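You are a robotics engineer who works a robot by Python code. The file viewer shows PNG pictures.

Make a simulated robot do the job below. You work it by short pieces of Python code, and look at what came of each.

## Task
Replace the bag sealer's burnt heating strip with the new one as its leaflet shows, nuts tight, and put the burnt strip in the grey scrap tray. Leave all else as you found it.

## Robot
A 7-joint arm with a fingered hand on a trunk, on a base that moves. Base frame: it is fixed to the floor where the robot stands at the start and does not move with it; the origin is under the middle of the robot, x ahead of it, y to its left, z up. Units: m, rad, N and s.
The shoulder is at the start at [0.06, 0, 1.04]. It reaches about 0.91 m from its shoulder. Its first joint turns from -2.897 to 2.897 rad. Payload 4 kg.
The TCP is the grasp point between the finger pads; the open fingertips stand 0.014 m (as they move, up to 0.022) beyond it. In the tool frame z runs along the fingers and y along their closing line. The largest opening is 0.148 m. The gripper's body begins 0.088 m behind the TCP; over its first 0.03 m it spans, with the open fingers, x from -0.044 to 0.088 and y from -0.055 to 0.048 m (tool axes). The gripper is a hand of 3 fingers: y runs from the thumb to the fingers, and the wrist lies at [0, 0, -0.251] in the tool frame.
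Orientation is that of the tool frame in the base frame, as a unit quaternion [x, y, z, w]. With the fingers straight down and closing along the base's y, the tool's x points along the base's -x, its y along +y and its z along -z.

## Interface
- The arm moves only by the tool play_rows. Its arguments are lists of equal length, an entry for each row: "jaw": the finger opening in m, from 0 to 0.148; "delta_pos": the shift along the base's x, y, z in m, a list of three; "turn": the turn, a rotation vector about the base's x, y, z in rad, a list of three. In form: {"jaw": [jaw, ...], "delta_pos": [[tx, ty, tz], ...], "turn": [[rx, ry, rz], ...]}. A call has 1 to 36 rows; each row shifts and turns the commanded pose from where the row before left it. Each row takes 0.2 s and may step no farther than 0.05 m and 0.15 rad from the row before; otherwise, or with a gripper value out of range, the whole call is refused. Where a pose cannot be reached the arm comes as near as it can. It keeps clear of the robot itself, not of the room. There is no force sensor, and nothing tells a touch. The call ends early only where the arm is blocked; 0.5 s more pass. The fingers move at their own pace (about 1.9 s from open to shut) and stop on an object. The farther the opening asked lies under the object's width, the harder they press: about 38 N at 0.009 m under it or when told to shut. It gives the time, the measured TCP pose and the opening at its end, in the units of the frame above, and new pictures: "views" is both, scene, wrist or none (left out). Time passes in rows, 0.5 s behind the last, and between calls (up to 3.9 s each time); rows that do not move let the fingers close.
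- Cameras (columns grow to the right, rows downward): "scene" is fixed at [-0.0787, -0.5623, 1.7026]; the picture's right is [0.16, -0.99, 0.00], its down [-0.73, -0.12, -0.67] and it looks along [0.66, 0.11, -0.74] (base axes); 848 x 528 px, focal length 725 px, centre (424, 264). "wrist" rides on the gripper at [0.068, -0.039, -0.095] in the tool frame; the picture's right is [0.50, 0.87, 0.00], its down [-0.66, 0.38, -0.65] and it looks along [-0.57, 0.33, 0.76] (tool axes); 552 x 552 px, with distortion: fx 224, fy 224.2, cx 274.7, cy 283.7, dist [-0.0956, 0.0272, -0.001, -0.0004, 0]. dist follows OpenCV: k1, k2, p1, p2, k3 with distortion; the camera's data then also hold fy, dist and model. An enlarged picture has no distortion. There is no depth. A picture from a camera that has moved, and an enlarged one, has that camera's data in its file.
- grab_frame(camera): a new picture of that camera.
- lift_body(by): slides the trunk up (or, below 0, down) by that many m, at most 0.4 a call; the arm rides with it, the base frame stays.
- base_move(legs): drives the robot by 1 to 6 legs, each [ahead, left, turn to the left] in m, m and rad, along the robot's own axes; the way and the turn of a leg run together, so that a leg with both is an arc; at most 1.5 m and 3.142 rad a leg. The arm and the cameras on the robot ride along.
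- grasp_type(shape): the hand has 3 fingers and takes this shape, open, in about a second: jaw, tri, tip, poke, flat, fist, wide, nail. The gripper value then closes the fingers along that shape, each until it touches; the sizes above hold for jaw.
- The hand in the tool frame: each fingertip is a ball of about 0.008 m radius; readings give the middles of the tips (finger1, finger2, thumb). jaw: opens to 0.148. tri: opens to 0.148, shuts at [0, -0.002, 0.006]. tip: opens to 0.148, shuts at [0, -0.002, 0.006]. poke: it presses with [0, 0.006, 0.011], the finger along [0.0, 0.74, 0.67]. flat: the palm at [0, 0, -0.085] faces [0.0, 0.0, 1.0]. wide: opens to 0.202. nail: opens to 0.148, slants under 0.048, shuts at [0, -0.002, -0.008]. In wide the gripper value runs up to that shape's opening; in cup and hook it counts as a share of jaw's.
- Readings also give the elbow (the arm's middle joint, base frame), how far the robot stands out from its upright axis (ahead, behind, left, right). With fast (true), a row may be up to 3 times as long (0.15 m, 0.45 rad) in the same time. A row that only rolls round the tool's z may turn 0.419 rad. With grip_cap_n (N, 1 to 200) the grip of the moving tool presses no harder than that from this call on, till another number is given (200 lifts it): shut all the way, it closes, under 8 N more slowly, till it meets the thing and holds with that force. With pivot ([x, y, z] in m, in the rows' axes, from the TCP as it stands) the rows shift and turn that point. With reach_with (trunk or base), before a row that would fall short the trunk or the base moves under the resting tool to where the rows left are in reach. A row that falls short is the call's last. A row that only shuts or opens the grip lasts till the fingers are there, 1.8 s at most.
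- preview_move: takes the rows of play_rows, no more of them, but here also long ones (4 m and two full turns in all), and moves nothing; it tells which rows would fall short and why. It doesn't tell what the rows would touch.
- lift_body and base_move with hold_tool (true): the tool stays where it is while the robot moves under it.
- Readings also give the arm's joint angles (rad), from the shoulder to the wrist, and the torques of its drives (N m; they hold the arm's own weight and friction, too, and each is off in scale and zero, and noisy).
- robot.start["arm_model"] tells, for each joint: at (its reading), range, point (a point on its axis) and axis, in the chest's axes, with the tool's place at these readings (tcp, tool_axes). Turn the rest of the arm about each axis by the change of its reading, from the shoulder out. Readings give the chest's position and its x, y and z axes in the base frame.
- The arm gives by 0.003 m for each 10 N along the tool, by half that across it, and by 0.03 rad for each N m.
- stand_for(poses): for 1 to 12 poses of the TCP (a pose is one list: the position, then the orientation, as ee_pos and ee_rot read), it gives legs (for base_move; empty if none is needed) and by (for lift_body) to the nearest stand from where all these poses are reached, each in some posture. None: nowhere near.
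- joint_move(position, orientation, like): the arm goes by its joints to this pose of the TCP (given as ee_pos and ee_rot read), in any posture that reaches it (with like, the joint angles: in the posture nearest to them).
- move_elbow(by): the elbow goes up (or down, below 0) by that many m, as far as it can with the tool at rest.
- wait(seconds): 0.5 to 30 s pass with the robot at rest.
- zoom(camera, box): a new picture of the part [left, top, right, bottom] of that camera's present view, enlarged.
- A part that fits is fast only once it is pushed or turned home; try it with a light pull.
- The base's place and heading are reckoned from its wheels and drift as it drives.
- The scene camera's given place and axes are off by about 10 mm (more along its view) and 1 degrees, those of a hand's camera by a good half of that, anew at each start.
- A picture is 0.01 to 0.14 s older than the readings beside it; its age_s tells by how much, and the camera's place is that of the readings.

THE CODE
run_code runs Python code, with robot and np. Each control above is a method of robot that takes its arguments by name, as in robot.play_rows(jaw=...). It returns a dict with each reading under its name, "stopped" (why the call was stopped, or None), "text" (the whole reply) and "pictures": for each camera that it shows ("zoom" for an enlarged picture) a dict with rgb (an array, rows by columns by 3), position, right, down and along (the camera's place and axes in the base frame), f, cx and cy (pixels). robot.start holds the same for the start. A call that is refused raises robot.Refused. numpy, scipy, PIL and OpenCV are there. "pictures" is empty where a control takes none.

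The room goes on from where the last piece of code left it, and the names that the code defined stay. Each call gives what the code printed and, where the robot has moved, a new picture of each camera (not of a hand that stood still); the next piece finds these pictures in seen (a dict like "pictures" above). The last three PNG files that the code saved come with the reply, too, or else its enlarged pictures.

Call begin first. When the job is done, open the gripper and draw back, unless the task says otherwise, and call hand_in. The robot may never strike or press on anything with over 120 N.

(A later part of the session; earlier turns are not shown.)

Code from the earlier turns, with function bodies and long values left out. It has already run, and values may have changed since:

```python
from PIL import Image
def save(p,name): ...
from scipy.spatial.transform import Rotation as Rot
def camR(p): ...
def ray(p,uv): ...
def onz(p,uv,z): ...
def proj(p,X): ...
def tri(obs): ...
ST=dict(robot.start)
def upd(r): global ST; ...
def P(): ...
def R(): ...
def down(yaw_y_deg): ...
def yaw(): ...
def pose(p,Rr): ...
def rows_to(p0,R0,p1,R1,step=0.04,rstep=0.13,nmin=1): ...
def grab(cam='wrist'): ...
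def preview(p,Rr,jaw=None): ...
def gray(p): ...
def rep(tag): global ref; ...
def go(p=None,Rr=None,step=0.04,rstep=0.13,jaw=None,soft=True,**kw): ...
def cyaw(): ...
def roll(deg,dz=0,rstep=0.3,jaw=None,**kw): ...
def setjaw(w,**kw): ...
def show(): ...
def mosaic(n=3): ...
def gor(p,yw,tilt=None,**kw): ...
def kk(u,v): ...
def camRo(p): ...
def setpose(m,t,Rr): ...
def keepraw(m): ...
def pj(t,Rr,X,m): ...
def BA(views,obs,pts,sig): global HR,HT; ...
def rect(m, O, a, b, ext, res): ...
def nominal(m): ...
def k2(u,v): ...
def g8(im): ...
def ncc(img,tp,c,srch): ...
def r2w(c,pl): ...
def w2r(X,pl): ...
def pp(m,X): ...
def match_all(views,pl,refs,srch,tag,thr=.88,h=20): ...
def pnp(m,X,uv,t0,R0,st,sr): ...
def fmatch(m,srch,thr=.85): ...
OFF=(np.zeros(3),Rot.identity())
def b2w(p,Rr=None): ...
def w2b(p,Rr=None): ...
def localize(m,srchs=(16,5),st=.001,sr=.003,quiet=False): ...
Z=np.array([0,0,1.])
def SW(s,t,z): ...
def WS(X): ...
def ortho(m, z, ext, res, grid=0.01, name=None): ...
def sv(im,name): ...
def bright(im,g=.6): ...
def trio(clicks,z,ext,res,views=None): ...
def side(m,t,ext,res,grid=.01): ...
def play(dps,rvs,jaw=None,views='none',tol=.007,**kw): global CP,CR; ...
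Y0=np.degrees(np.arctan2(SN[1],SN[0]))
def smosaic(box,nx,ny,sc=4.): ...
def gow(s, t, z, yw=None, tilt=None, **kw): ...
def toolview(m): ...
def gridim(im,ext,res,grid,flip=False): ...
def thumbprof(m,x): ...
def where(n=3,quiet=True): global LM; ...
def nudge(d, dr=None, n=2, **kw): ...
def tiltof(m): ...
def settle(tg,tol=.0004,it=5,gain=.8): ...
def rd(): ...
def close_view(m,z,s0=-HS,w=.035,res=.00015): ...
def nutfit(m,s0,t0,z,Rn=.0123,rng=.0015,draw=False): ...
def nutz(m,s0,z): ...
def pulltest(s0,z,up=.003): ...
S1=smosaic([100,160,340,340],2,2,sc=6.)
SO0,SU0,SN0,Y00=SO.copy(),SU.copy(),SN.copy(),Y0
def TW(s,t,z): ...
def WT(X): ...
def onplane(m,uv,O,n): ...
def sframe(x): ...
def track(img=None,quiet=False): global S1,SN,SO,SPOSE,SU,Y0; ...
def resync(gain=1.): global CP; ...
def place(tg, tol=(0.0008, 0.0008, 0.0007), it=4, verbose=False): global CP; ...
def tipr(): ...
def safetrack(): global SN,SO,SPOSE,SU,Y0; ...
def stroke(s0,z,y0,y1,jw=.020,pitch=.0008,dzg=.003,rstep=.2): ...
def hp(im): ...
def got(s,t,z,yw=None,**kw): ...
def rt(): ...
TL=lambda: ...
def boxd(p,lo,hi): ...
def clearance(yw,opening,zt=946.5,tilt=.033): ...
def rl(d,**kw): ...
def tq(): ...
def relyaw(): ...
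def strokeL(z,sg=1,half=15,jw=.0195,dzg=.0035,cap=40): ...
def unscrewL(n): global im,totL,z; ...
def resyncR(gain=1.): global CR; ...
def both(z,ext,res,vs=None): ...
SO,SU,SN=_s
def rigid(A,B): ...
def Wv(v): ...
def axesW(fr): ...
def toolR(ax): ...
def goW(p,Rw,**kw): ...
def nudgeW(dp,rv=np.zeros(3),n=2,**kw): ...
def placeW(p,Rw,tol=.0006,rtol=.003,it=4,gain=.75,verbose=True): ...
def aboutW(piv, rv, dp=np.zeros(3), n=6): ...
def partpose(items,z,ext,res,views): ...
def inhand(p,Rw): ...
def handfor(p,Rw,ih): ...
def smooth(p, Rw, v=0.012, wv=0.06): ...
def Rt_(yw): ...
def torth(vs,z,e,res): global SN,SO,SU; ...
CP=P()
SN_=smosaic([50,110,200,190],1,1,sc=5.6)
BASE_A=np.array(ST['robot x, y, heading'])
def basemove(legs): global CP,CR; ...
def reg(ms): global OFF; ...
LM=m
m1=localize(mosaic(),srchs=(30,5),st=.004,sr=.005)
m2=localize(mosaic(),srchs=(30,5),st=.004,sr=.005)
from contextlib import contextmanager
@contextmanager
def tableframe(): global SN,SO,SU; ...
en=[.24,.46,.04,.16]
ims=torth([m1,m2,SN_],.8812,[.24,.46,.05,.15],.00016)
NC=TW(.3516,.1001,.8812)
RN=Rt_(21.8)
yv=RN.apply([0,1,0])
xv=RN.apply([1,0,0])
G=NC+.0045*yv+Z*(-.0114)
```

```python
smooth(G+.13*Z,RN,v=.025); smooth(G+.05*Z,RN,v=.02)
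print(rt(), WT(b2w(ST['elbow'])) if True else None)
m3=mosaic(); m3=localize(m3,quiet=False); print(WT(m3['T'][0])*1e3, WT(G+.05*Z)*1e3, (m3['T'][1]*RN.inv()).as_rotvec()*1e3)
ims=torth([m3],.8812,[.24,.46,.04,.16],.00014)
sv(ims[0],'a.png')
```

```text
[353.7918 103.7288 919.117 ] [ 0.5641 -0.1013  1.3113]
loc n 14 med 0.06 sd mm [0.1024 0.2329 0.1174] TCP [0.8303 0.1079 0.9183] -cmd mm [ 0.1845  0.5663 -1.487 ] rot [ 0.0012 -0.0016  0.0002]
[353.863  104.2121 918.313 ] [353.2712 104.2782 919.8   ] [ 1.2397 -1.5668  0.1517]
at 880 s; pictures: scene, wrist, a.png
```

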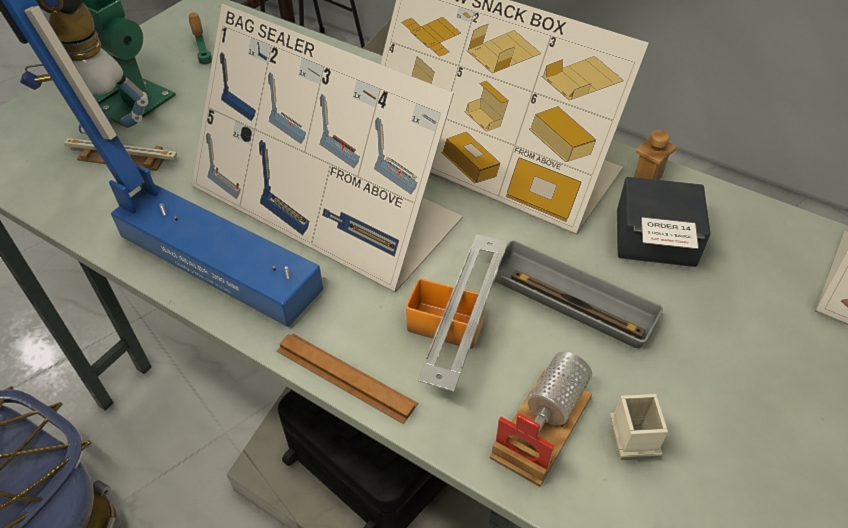

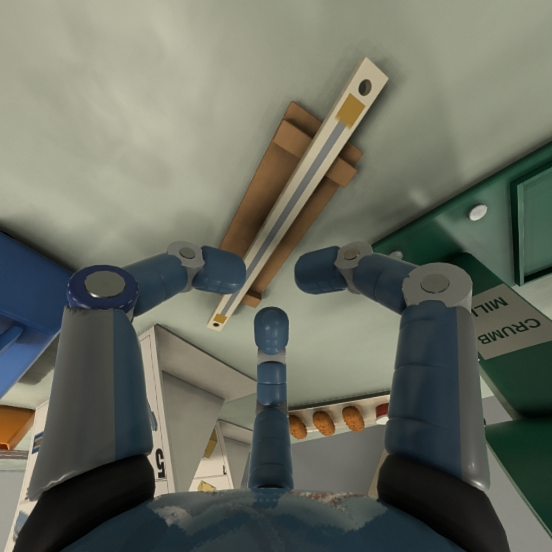

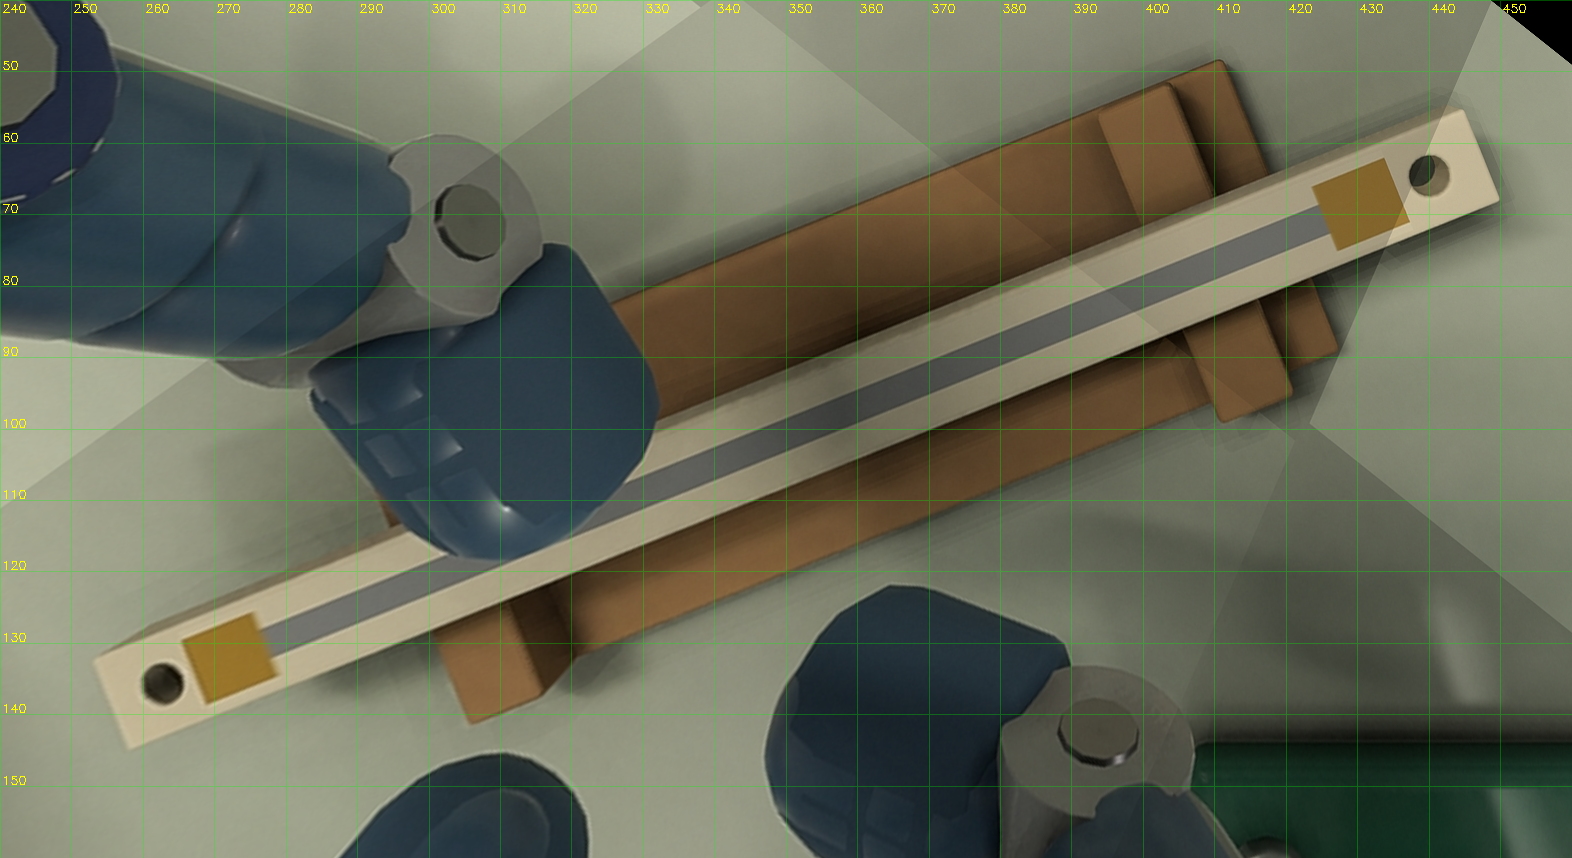

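```python
print(tipr())
NC=TW(.3514,.1001,.8812); G=NC+.0045*yv+Z*(-.011)
e=G-m3['T'][0]; print(e*1e3)
pb=CP+OFF[1].inv().apply(e+.003*Z)
smooth(b2w(pb),RN,v=.008)
m4=localize(mosaic(),quiet=False); print(WT(m4['T'][0])*1e3, WT(G)*1e3, (m4['T'][1]*RN.inv()).as_rotvec()*1e3, rt())
print(np.round((np.array(ST['fingertips'])-P())@R().as_matrix()*1e3,1) if not isinstance(ST['fingertips'],dict) else ST['fingertips'])
ims=torth([m4],.8812,[.24,.46,.04,.16],.00014)
sv(ims[0],'a.png')
```

```text
[21.9009 22.9613 23.1009]
[ -0.2672  -0.7484 -48.113 ]
loc n 24 med 0.09 sd mm [0.3753 0.4431 0.332 ] TCP [0.8296 0.1055 0.8734] -cmd mm [-0.2422 -1.0706 -1.2996] rot [ 0.0005 -0.0015 -0.0004]
[351.4043 104.5662 873.3874] [353.0712 104.2782 870.2   ] [ 0.4936 -1.4882 -0.4299] [351.5654 103.4235 874.117 ]
[[-136.8 -804.   881.6]
 [-138.9 -842.7  881.7]
 [-172.1 -821.3  882. ]]
at 882 s; pictures: scene, wrist, a.png
```

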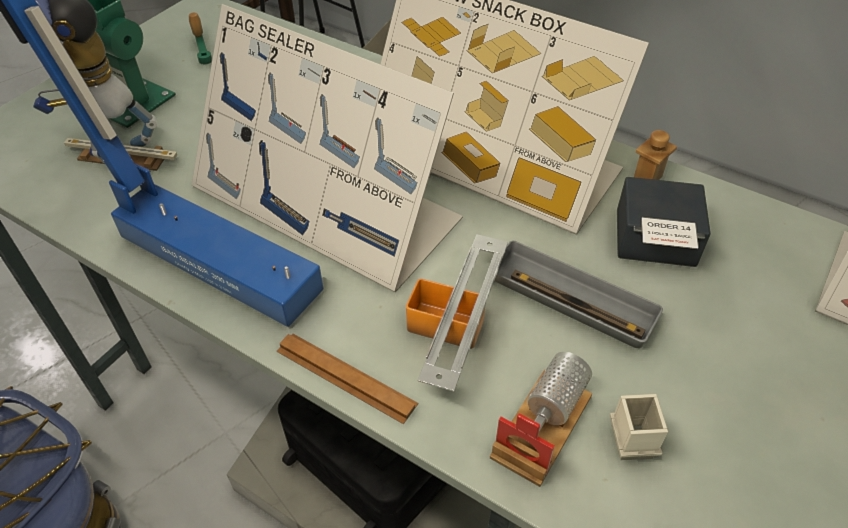

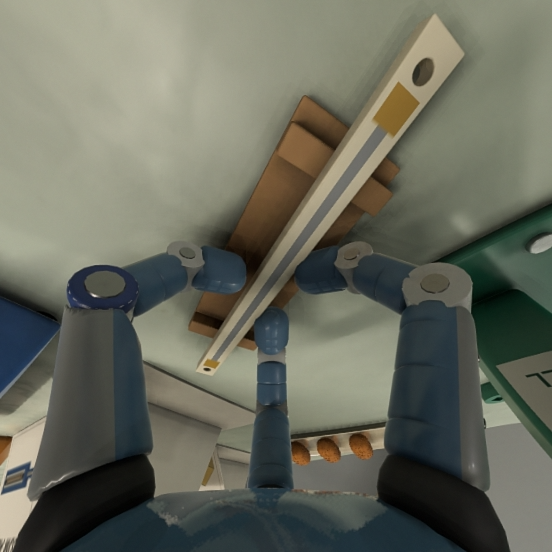

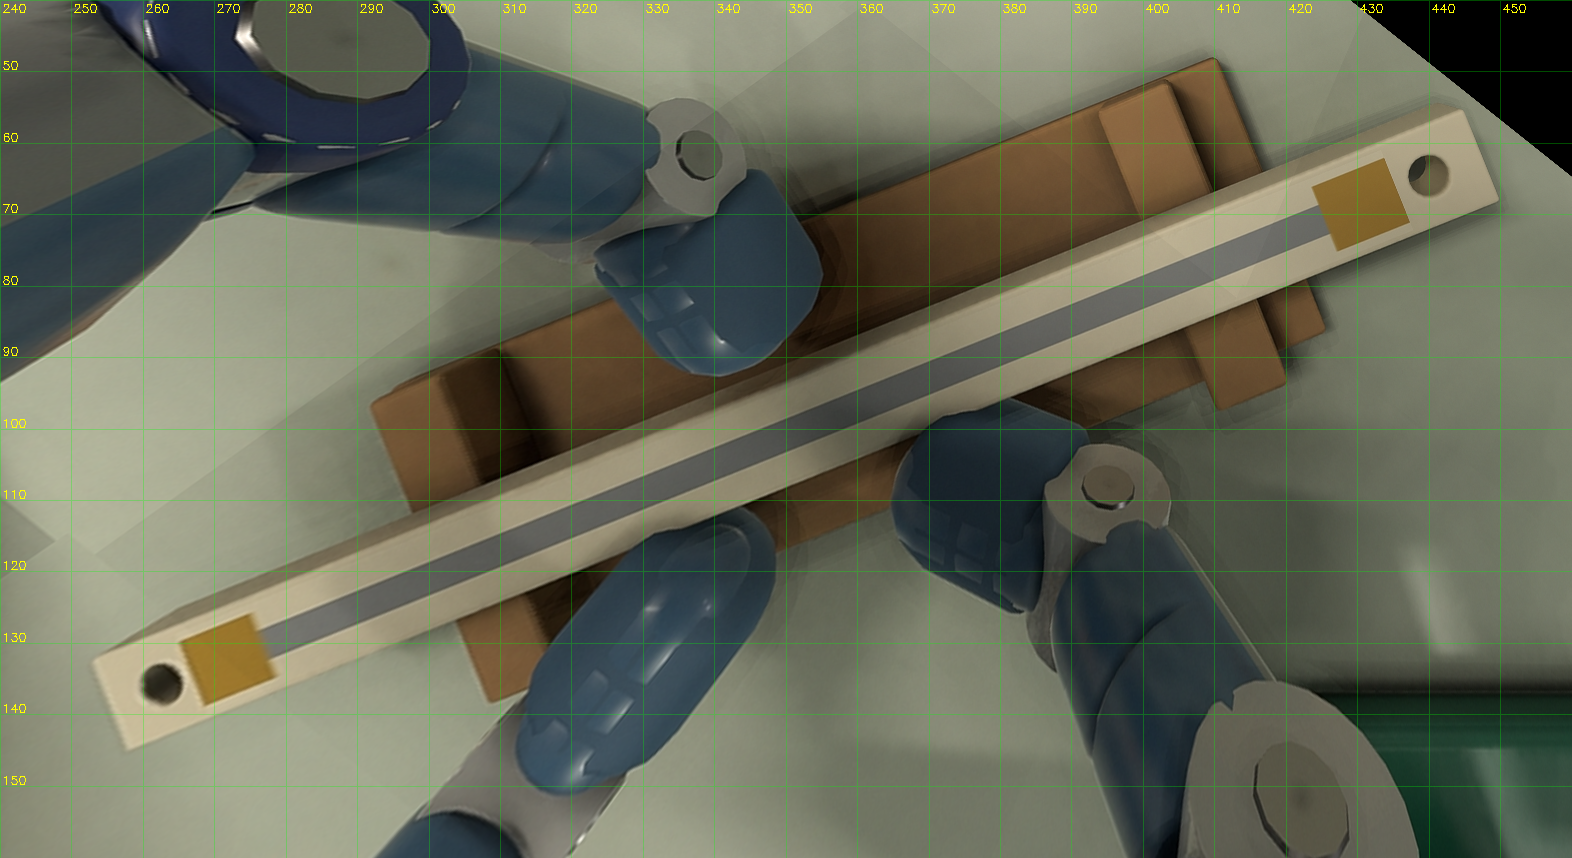

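```python
nudgeW(np.array([0,0,-.0032])+.0012*xv,n=2)
m5=localize(mosaic(),quiet=True); print(WT(m5['T'][0])*1e3)
r=setjaw(.012,grip_cap_n=4); print(ST['grip_width'])
play([[0,0,0]]*3,[[0,0,0]]*3); print(ST['grip_width'], ST['fingertips'])
m5=localize(mosaic(),quiet=True); print(WT(m5['T'][0])*1e3)
ims=torth([m5],.8812,[.24,.46,.04,.16],.00014)
sv(ims[0],'a.png')
```

```text
[353.1424 104.9688 869.7657]
0.0209
0.0189 [[0.0133, 0.008, -0.009], [-0.0132, 0.0091, -0.009], [0.0001, -0.0177, -0.0077]]
[353.1542 105.0527 869.8809]
at 885 s; pictures: scene, wrist, a.png
```

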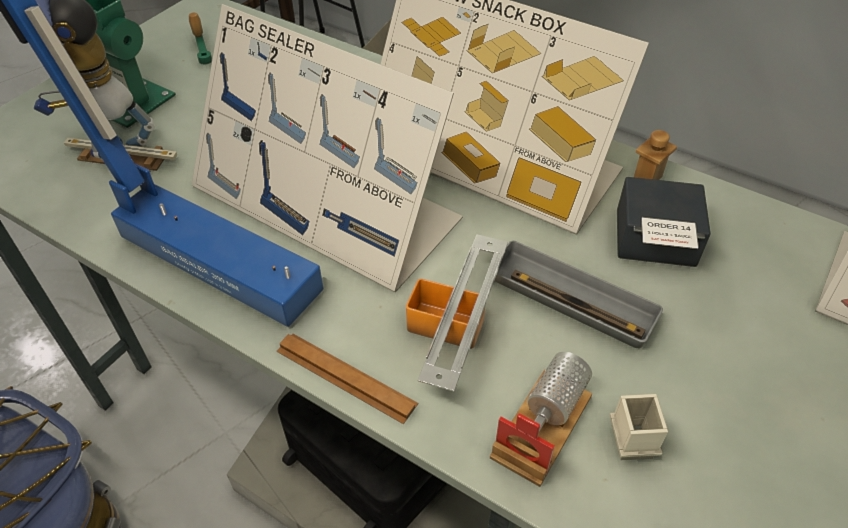

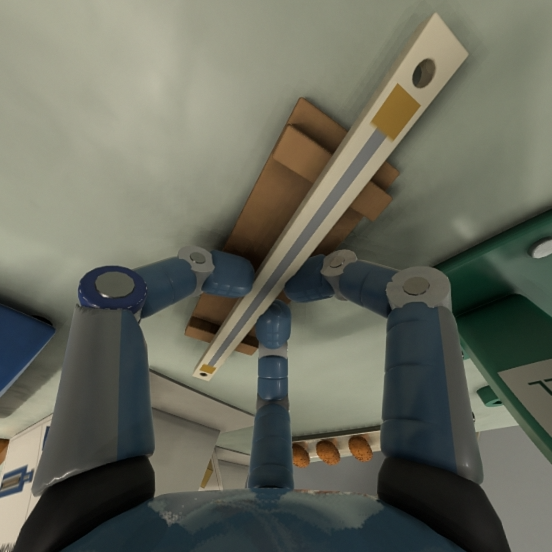

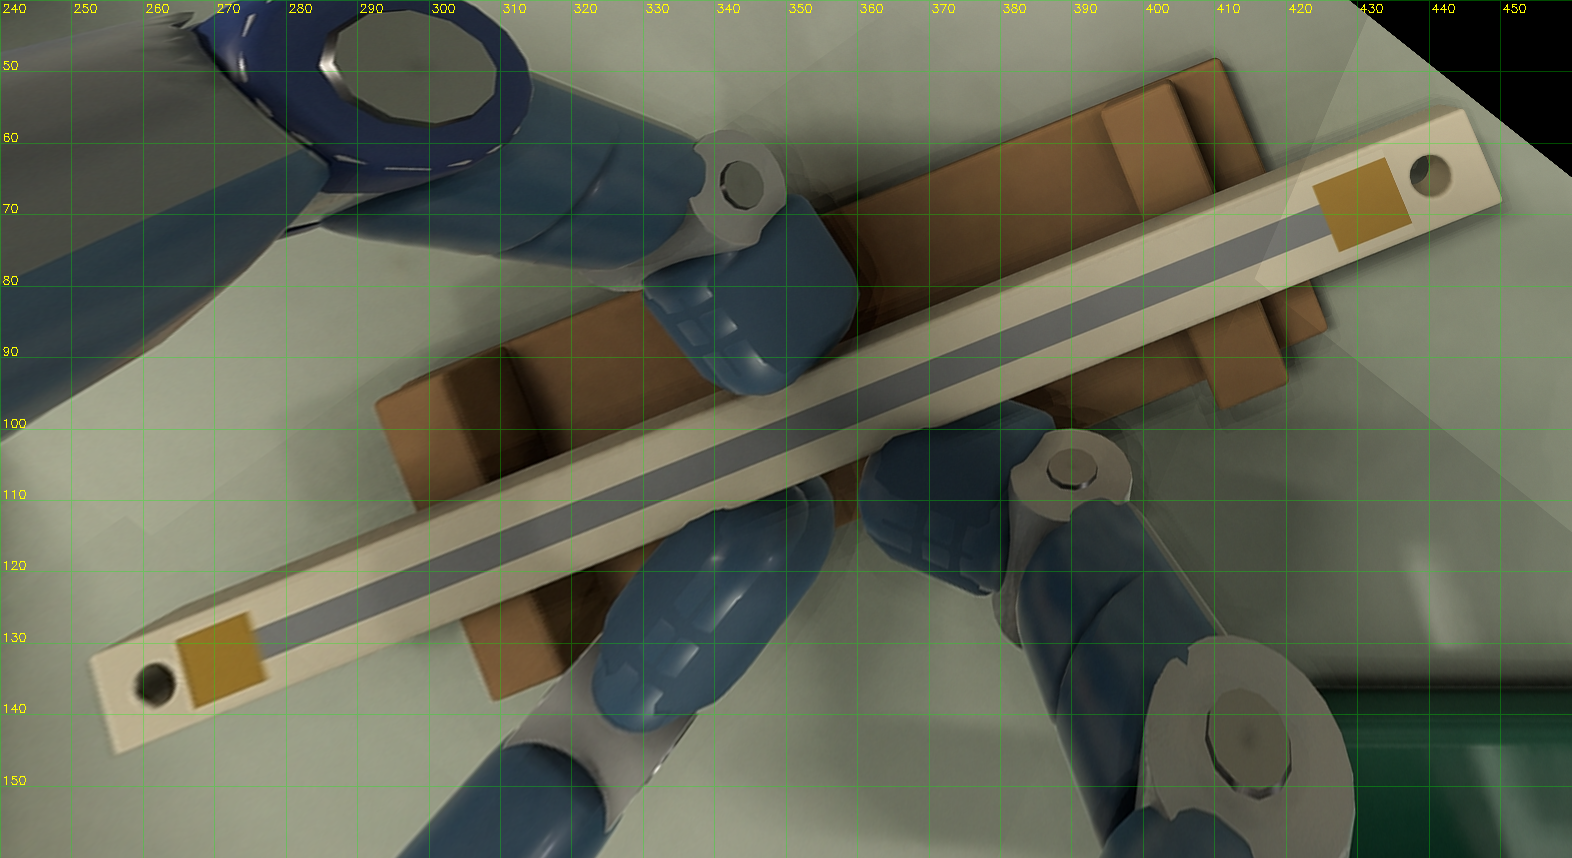

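```python
nudgeW(np.array([0,0,.008]),n=4); nudgeW(np.array([0,0,.032]),n=6); print(ST['grip_width'],ST['fingertips'])
m6=localize(mosaic(),quiet=True); print(WT(m6['T'][0])*1e3)
zt=m6['T'][0][2]+.0113
ims=torth([m6],zt,[.24,.46,.04,.16],.00014)
sv(ims[0],'a.png'); z_=robot.zoom(camera='scene',box=[30,80,200,190]); save(z_['pictures']['zoom'],'b.png')
```

```text
0.0189 [[0.0133, 0.008, -0.009], [-0.0132, 0.0091, -0.009], [0.0001, -0.0177, -0.0077]]
[353.0453 103.4437 909.4252]
at 888 s; pictures: scene, wrist, a.png, b.png
```

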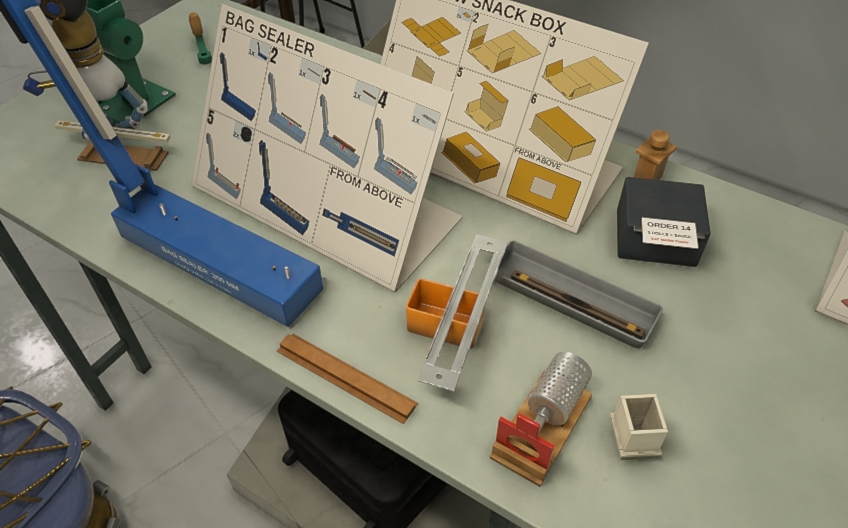

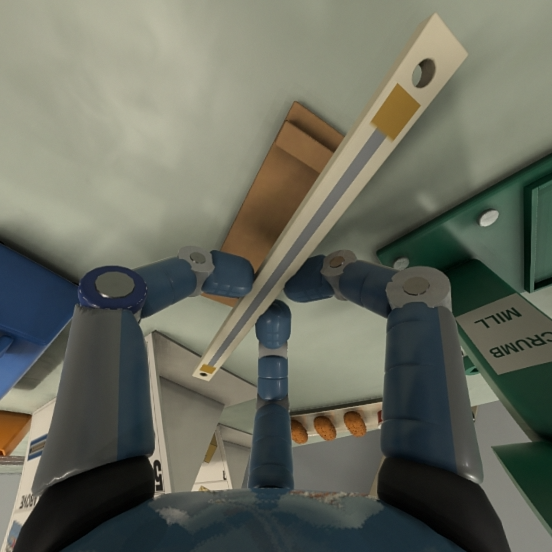

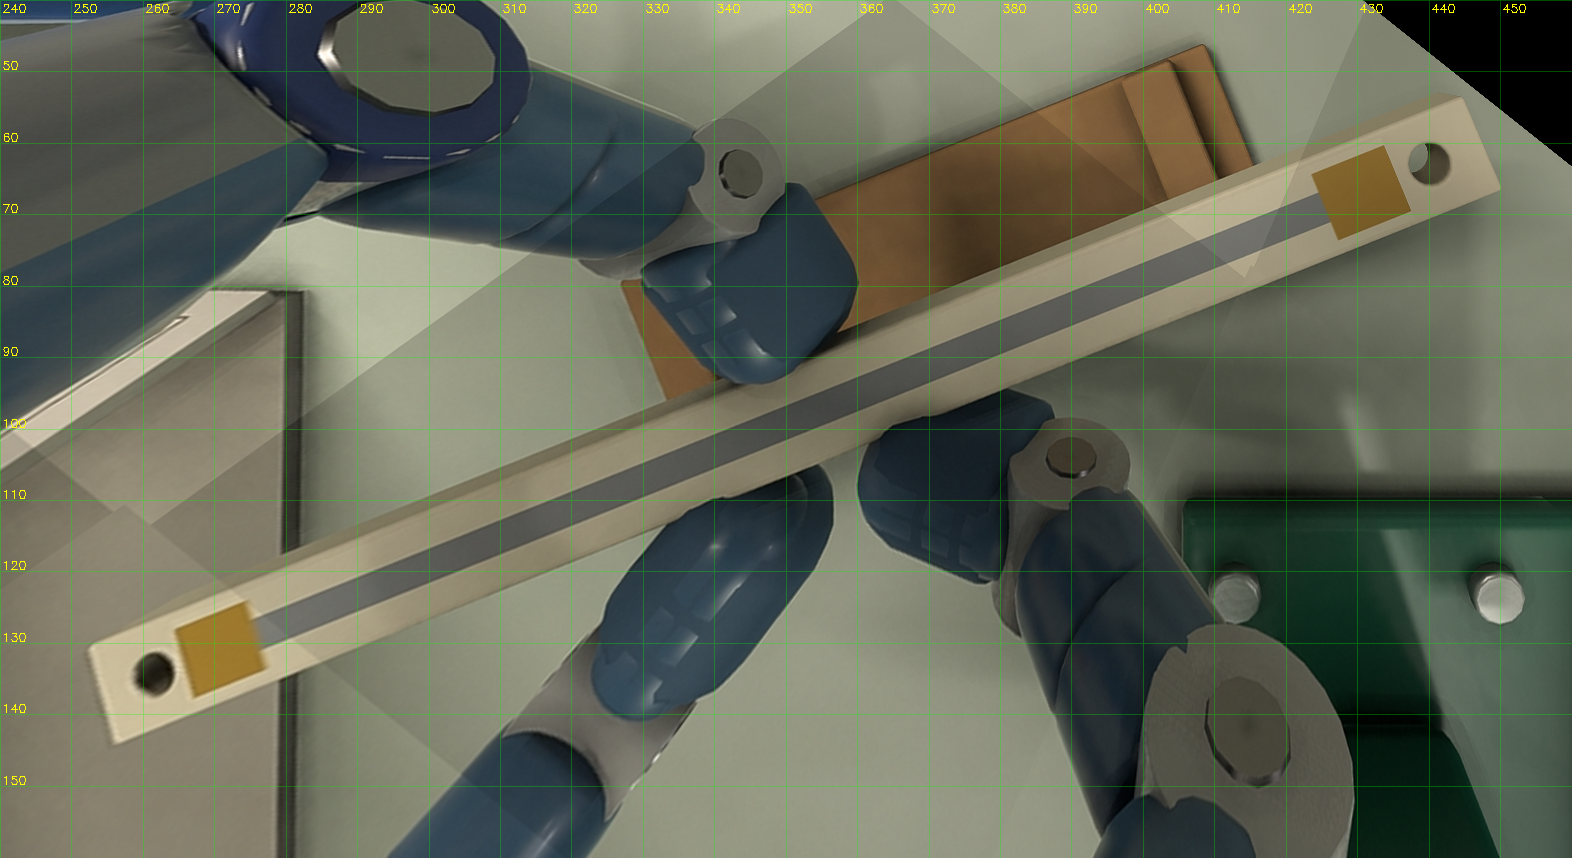

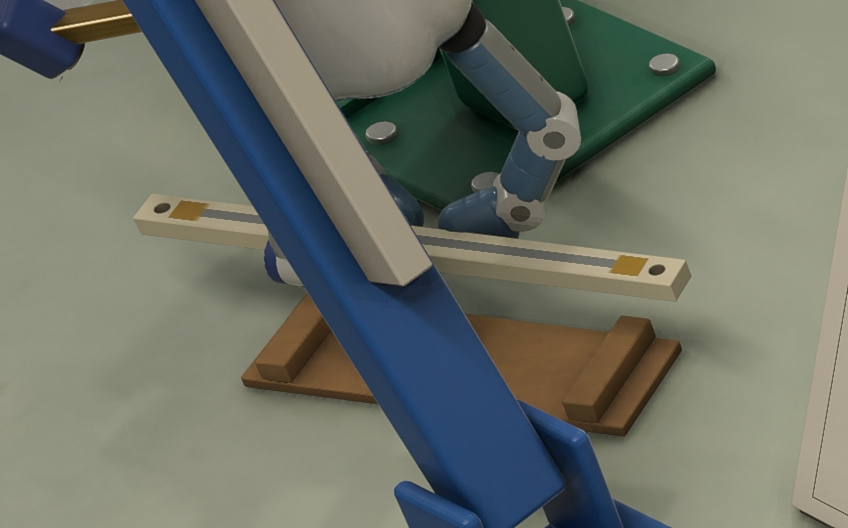

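```python
smooth(TW(.39,.06,.97),Rt_(15),v=.02)
smooth(TW(.44,-.05,1.04),Rt_(0),v=.02)
print(preview(*w2b(TW(.44,-.16,1.08),Rt_(0))))
print(ST['grip_width'],rt(),ST['joint angles'],ST['stands out'])
```

```text
every row is in reach
fingertips at the last pose, as now bent (base frame): [[0.637, 0.308, 1.09], [0.627, 0.284, 1.09], [0.607, 0.307, 1.089]]
0.0188 [ 440.6141  -49.0481 1038.317 ] [-1.0, 0.531, -1.529, 2.145, 0.614, 1.063, -0.827] [0.449, 0.314, 0.331, 0.31]
at 892 s; pictures: scene, wrist
```

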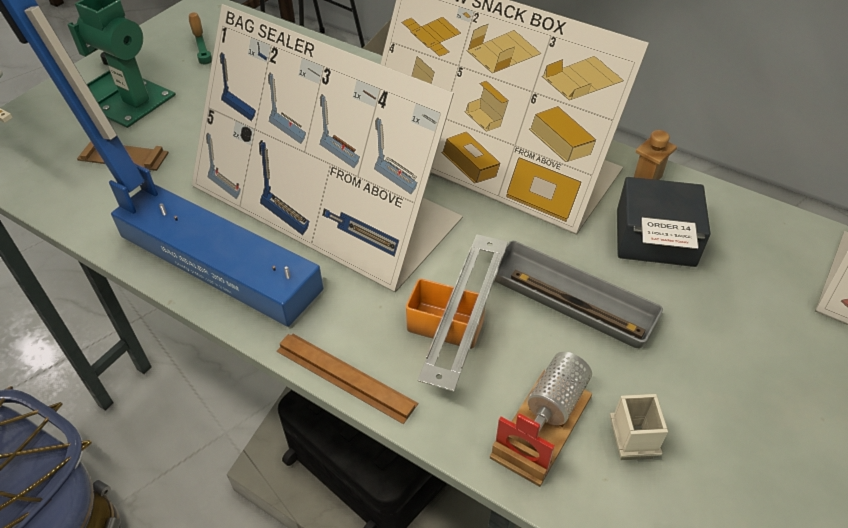

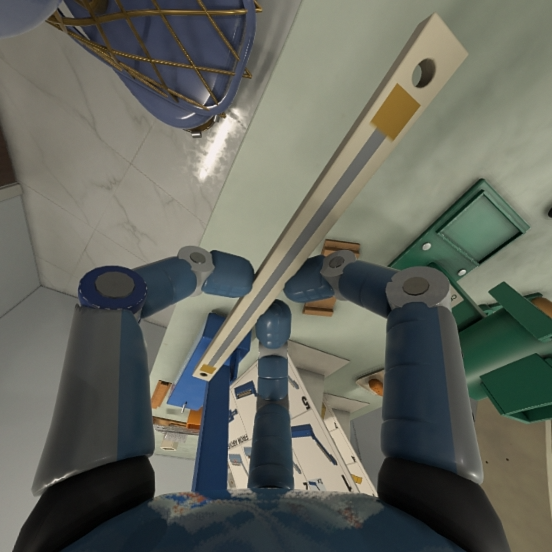

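```python
smooth(TW(.44,-.15,1.06),Rt_(0),v=.02)
print(ST['grip_width'],rt(),ST['joint angles'],ST['stands out'],WT(b2w(ST['elbow'])))
print(ST['robot x, y, heading'], BASE_A)
```

```text
0.0188 [ 440.244  -148.8572 1058.417 ] [-1.457, 0.553, -2.1, 2.402, 0.531, 1.105, -0.948] [0.348, 0.314, 0.331, 0.31] [ 0.6743 -0.3405  1.4273]
[0.4006, 0.4891, -0.4] [ 0.1623 -0.2175 -0.412 ]
at 894 s; pictures: scene, wrist
```

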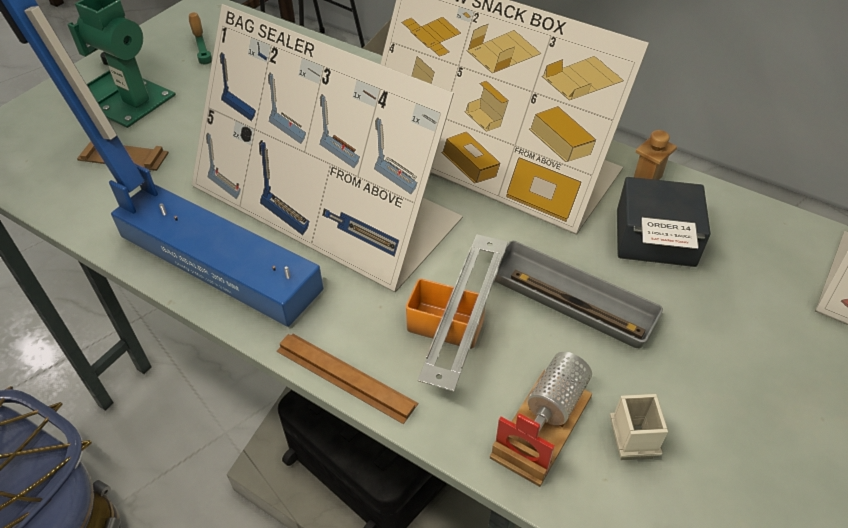

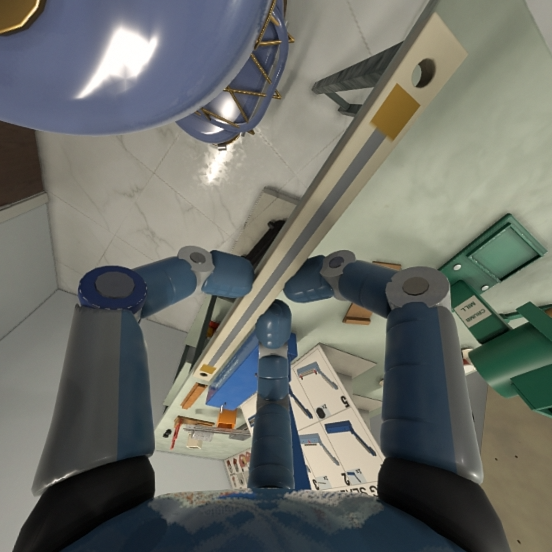

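```python
basemove([[0,-.743,0],[.04,0,0]]); print(ST['grip_width'])
```

```text
None [0.1428, -0.2069, -0.402] [-0.217  -0.3917  0.    ] tcp [-298.6855  -89.1626 1059.417 ]
0.0181
at 900 s; pictures: scene, wrist
```

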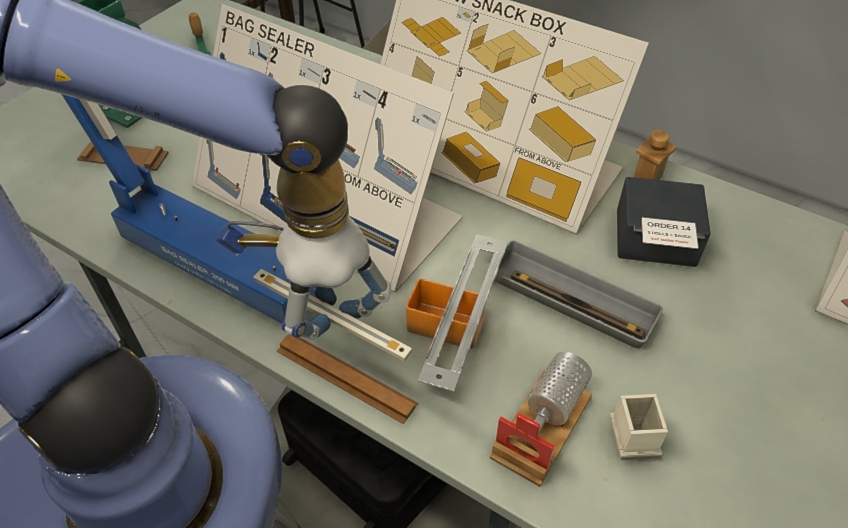

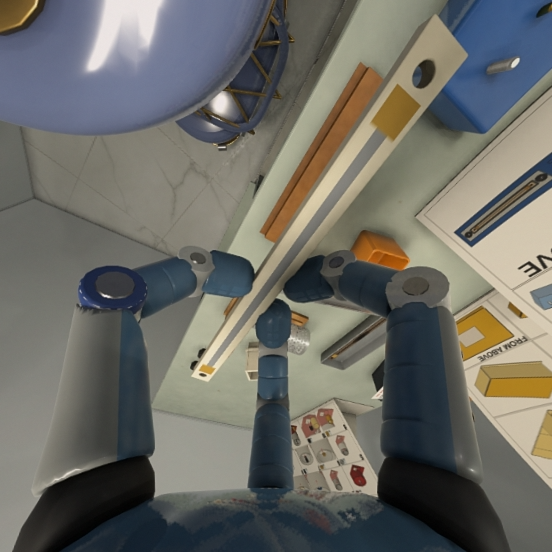

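```python
smooth(TW(-.22,-.02,1.04),Rt_(0),v=.02)
ma=mosaic(); ma=localize(ma,srchs=(70,20,5),st=.02,sr=.02,quiet=False)
smooth(TW(-.10,0,1.0),Rt_(0),v=.02)
mb=mosaic(); mb=localize(mb,srchs=(70,20,5),st=.02,sr=.02,quiet=False)
reg([ma,mb]); print(rt(),WT(mb['T'][0])*1e3, ST['joint angles'],WT(b2w(ST['elbow'])))
```

```text
loc n 30 med 0.12 sd mm [0.3564 0.3604 0.3259] TCP [ 0.4816 -0.3538  1.0387] -cmd mm [ 1.5403  9.4716 -1.2881] rot [-0.0004  0.0001  0.0042]
loc n 39 med 0.14 sd mm [0.1527 0.1337 0.1396] TCP [ 0.55   -0.2526  1.0005] -cmd mm [2.1899 9.7089 0.53  ] rot [0.     0.0009 0.0038]
OFF [1.1303 2.398  0.0155] 0.1382865224685513 spread [0.251  0.9376 0.091 ] 0.01763699229850905
[ -90.4305   -2.1456 1000.4155] [ -90.2542   -2.0191 1000.53  ] [-1.503, 0.744, -1.513, 2.187, 0.862, 1.096, -0.456] [ 0.0135 -0.2804  1.3761]
at 904 s; pictures: scene, wrist, 3452_zoom.png, 3453_zoom.png, 3454_zoom.png
```

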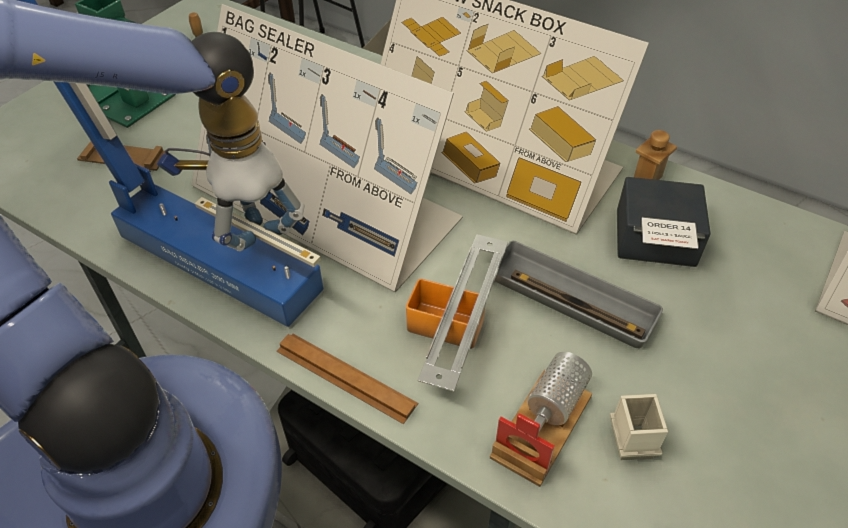

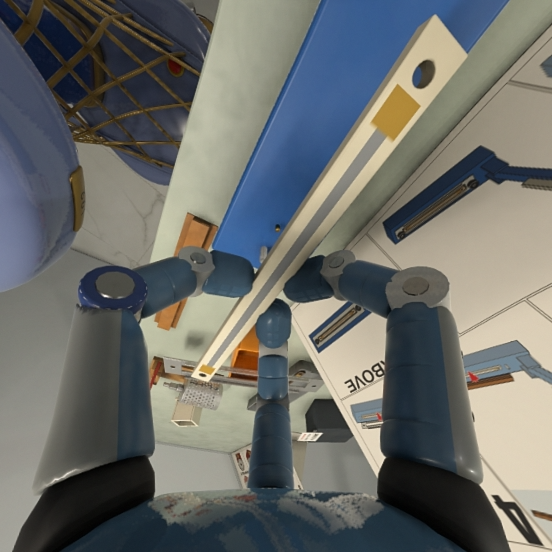

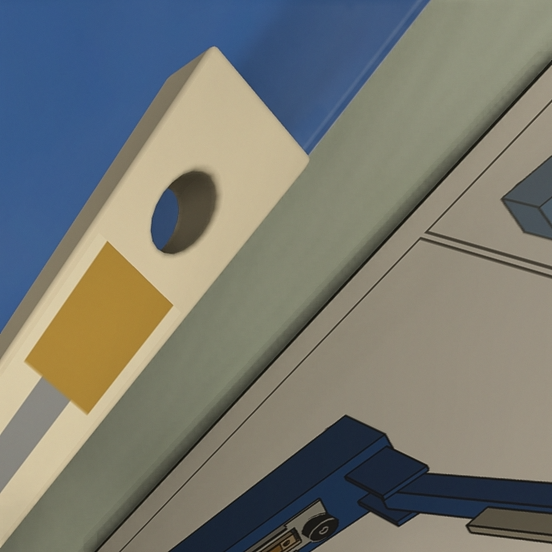

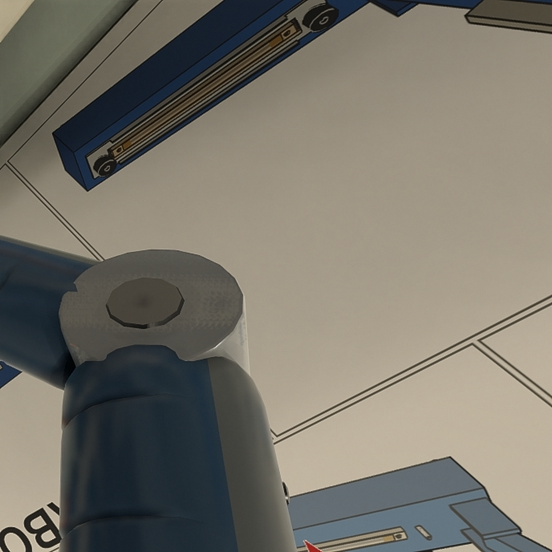

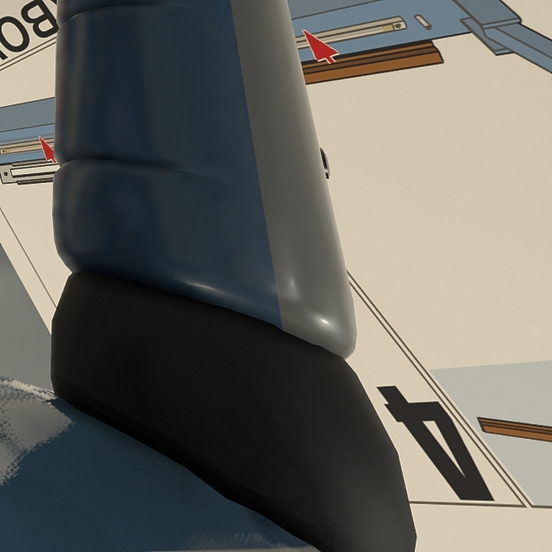

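```python
print(track())
RS=down(Y0)
smooth(SW(0,.0045,.975),RS,v=.02); smooth(SW(0,.0045,.940),RS,v=.012)
print(where()*1e3); track()
ext=[-.13,.13,-.03,.03]; zt=LM['T'][0][2]+.0113
sv(both(zt,ext,.00014),'a.png'); print(zt)
```

```text
sealer ds 1.97 dt 3.10 mm, 0.91 deg; n 21, med px 0.10
[0.002  0.0031 0.0158]
[  2.2997   5.976  939.9977]
sealer ds 1.99 dt 3.11 mm, 0.92 deg; n 21, med px 0.10
0.9512977395705241
at 908 s; pictures: scene, wrist, a.png
```

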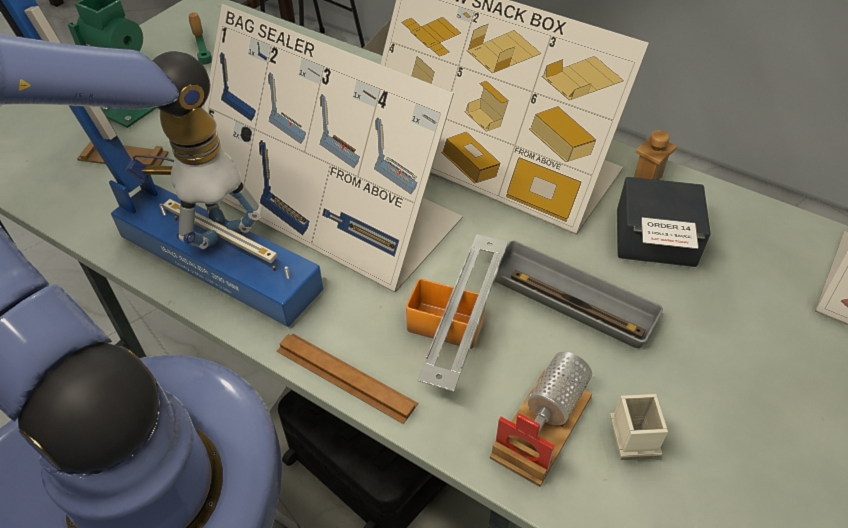

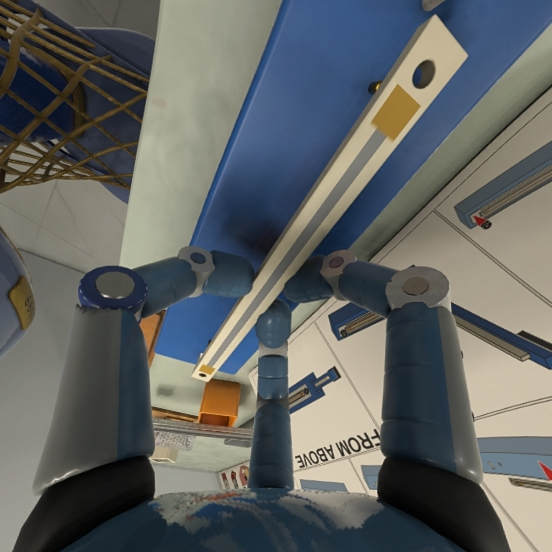

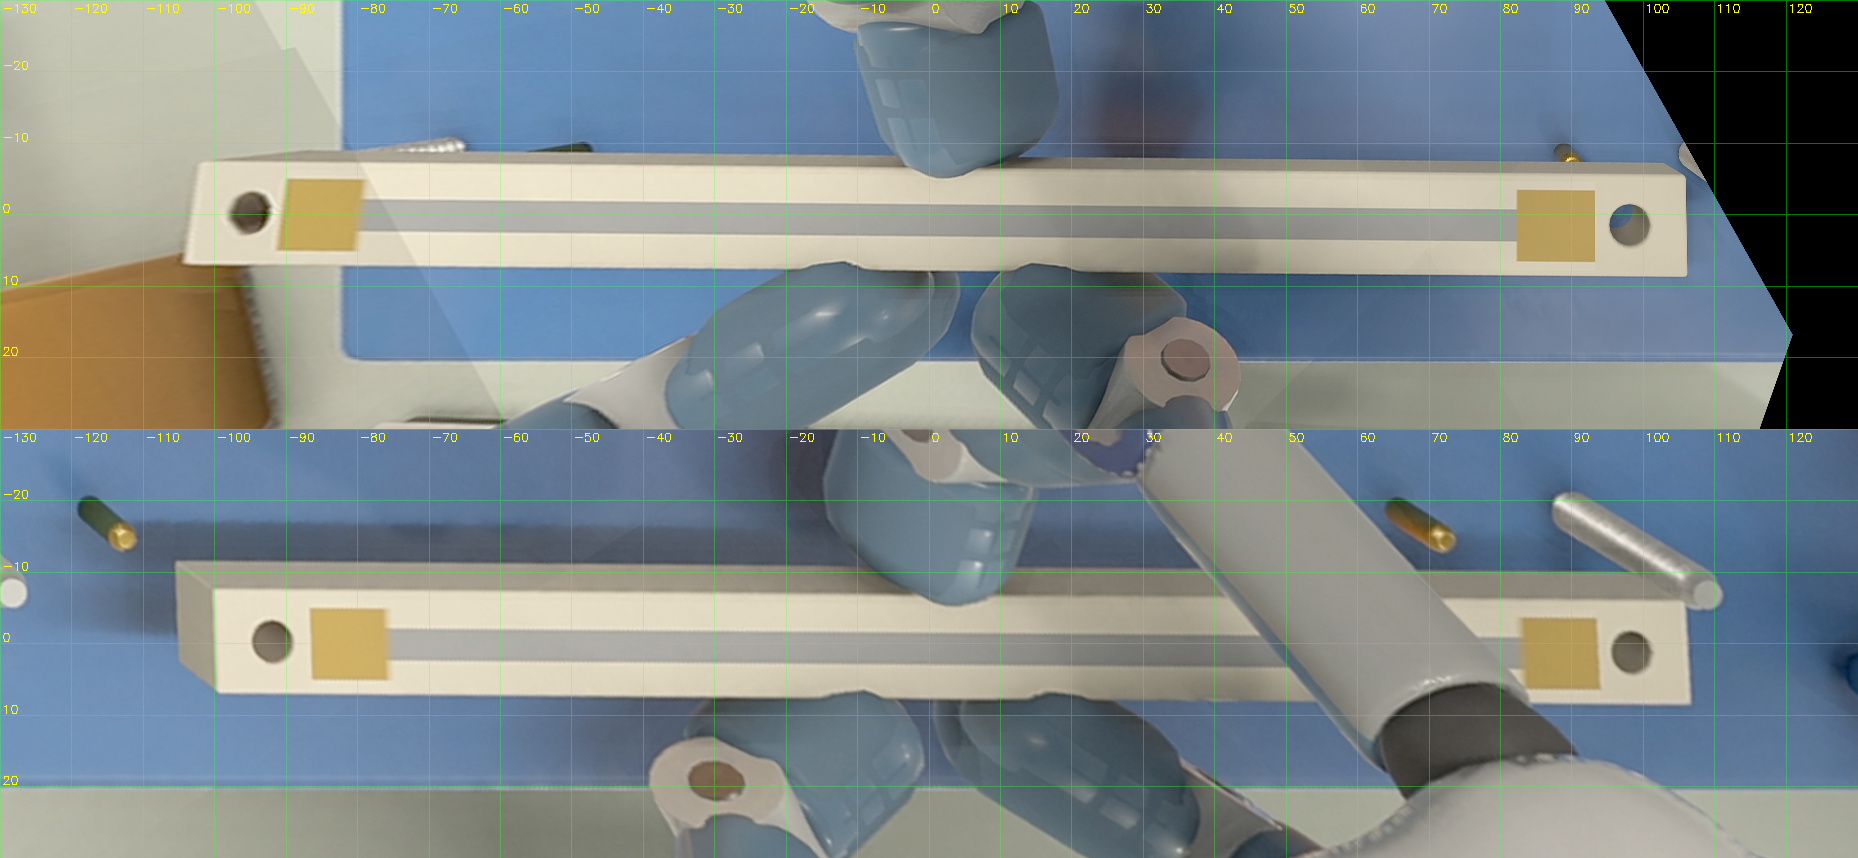

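```python
V=[LM,S1]
A_=trio({0:(250,213),1:(272,212)},zt,ext,.00014,V); B_=trio({0:(1629,225),1:(1631,223)},zt,ext,.00014,V); print(A_,B_)
def barpose(a,b,up=None):
    # a: -s point, b: +s point (sealer mm) -> centre and frame
    A=SW(*(a*1e-3));B=SW(*(b*1e-3)); u=(B-A)/np.linalg.norm(B-A); return (A+B)/2,u
c,u=barpose(A_[0],B_[0]); print(WS(c)*1e3,u@SU,u@SN,u[2], np.linalg.norm(A_[0]-B_[0]))
T=LM['T']; HA=T[1].inv().apply(SW(*(A_[0]*1e-3))-T[0]); HB=T[1].inv().apply(SW(*(B_[0]*1e-3))-T[0]); print(HA*1e3,HB*1e3, tiltof(LM))
# pins as seen from scene
for px in ((123,109),(1442,111)):
    X=SW(ext[0]+px[0]*.00014,ext[2]+px[1]*.00014,zt); o,d=ray(S1,pp(S1,X)[0]); k=(.9273-o[2])/d[2]; print(WS(o+k*d)*1e3)
```

```text
(array([-92.6396,  -0.7675, 952.3458]), 0.2) (array([ 97.9796,   1.1796, 951.6581]), 0.2)
[  2.67     0.2061 952.002 ] 0.9999413294680902 0.010213865802621618 -0.0036075707829743785 190.63044433848629
[-94.9203  -6.2    -12.6125] [ 95.7042  -5.3273 -11.3872] (array([ 0.0028, -0.0006]), np.float64(-0.32304096666920046))
[-95.8493  -0.3077 927.3   ]
[ 94.7769  -0.0187 927.3   ]
at 908 s; pictures: none, as the robot has not moved
```

```python
def handbar(HA,HB,A,B,R0):
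    u0=R0.apply(HB-HA); u0/=np.linalg.norm(u0); u1=(B-A)/np.linalg.norm(B-A)
    ax=np.cross(u0,u1); Rn=Rot.from_rotvec(ax)*R0
    return (A+B)/2-Rn.apply((HA+HB)/2),Rn
PA=np.array([-.0955,-.00015]);PB=np.array([.0951,.00005])
def stripat(ztop): return handbar(HA,HB,SW(*PA,ztop),SW(*PB,ztop),RS)
p,Rw=stripat(.9365)
e=p-LM['T'][0]; er=(Rw*LM['T'][1].inv()).as_rotvec(); print(e*1e3,er*1e3)
nudgeW(e*[1,1,.5],er,n=4); nudgeW(e*[0,0,.5],n=3)
placeW(p,Rw,tol=.0003,rtol=.002,it=5)
track(); T=LM['T']; print([WS(T[0]+T[1].apply(h))*1e3 for h in (HA,HB)])
zt=.9365; sv(both(zt,ext,.00014),'a.png')
```

```text
[ -1.3312  -2.446  -15.4998] [ 3.0675 -1.9843  9.1658]
  err mm [0.72 0.51 0.54] rot mrad [0.1 3.7 1.3]
  err mm [0.61 0.86 0.47] rot mrad [0.1 3.6 0.5]
  err mm [-0.63 -0.3   0.21] rot mrad [-0.2  3.5  0.3]
  err mm [-0.64 -0.72 -0.24] rot mrad [ 2.4 -3.5 -6.5]
  err mm [-0.24  0.12 -0.95] rot mrad [ 2.6 -3.2 -6.3]
sealer ds 2.00 dt 3.12 mm, 0.92 deg; n 22, med px 0.13
[array([-95.353 ,   0.2886, 937.1271]), array([ 95.2739,  -0.705 , 937.7377])]
at 912 s; pictures: scene, wrist, a.png
```

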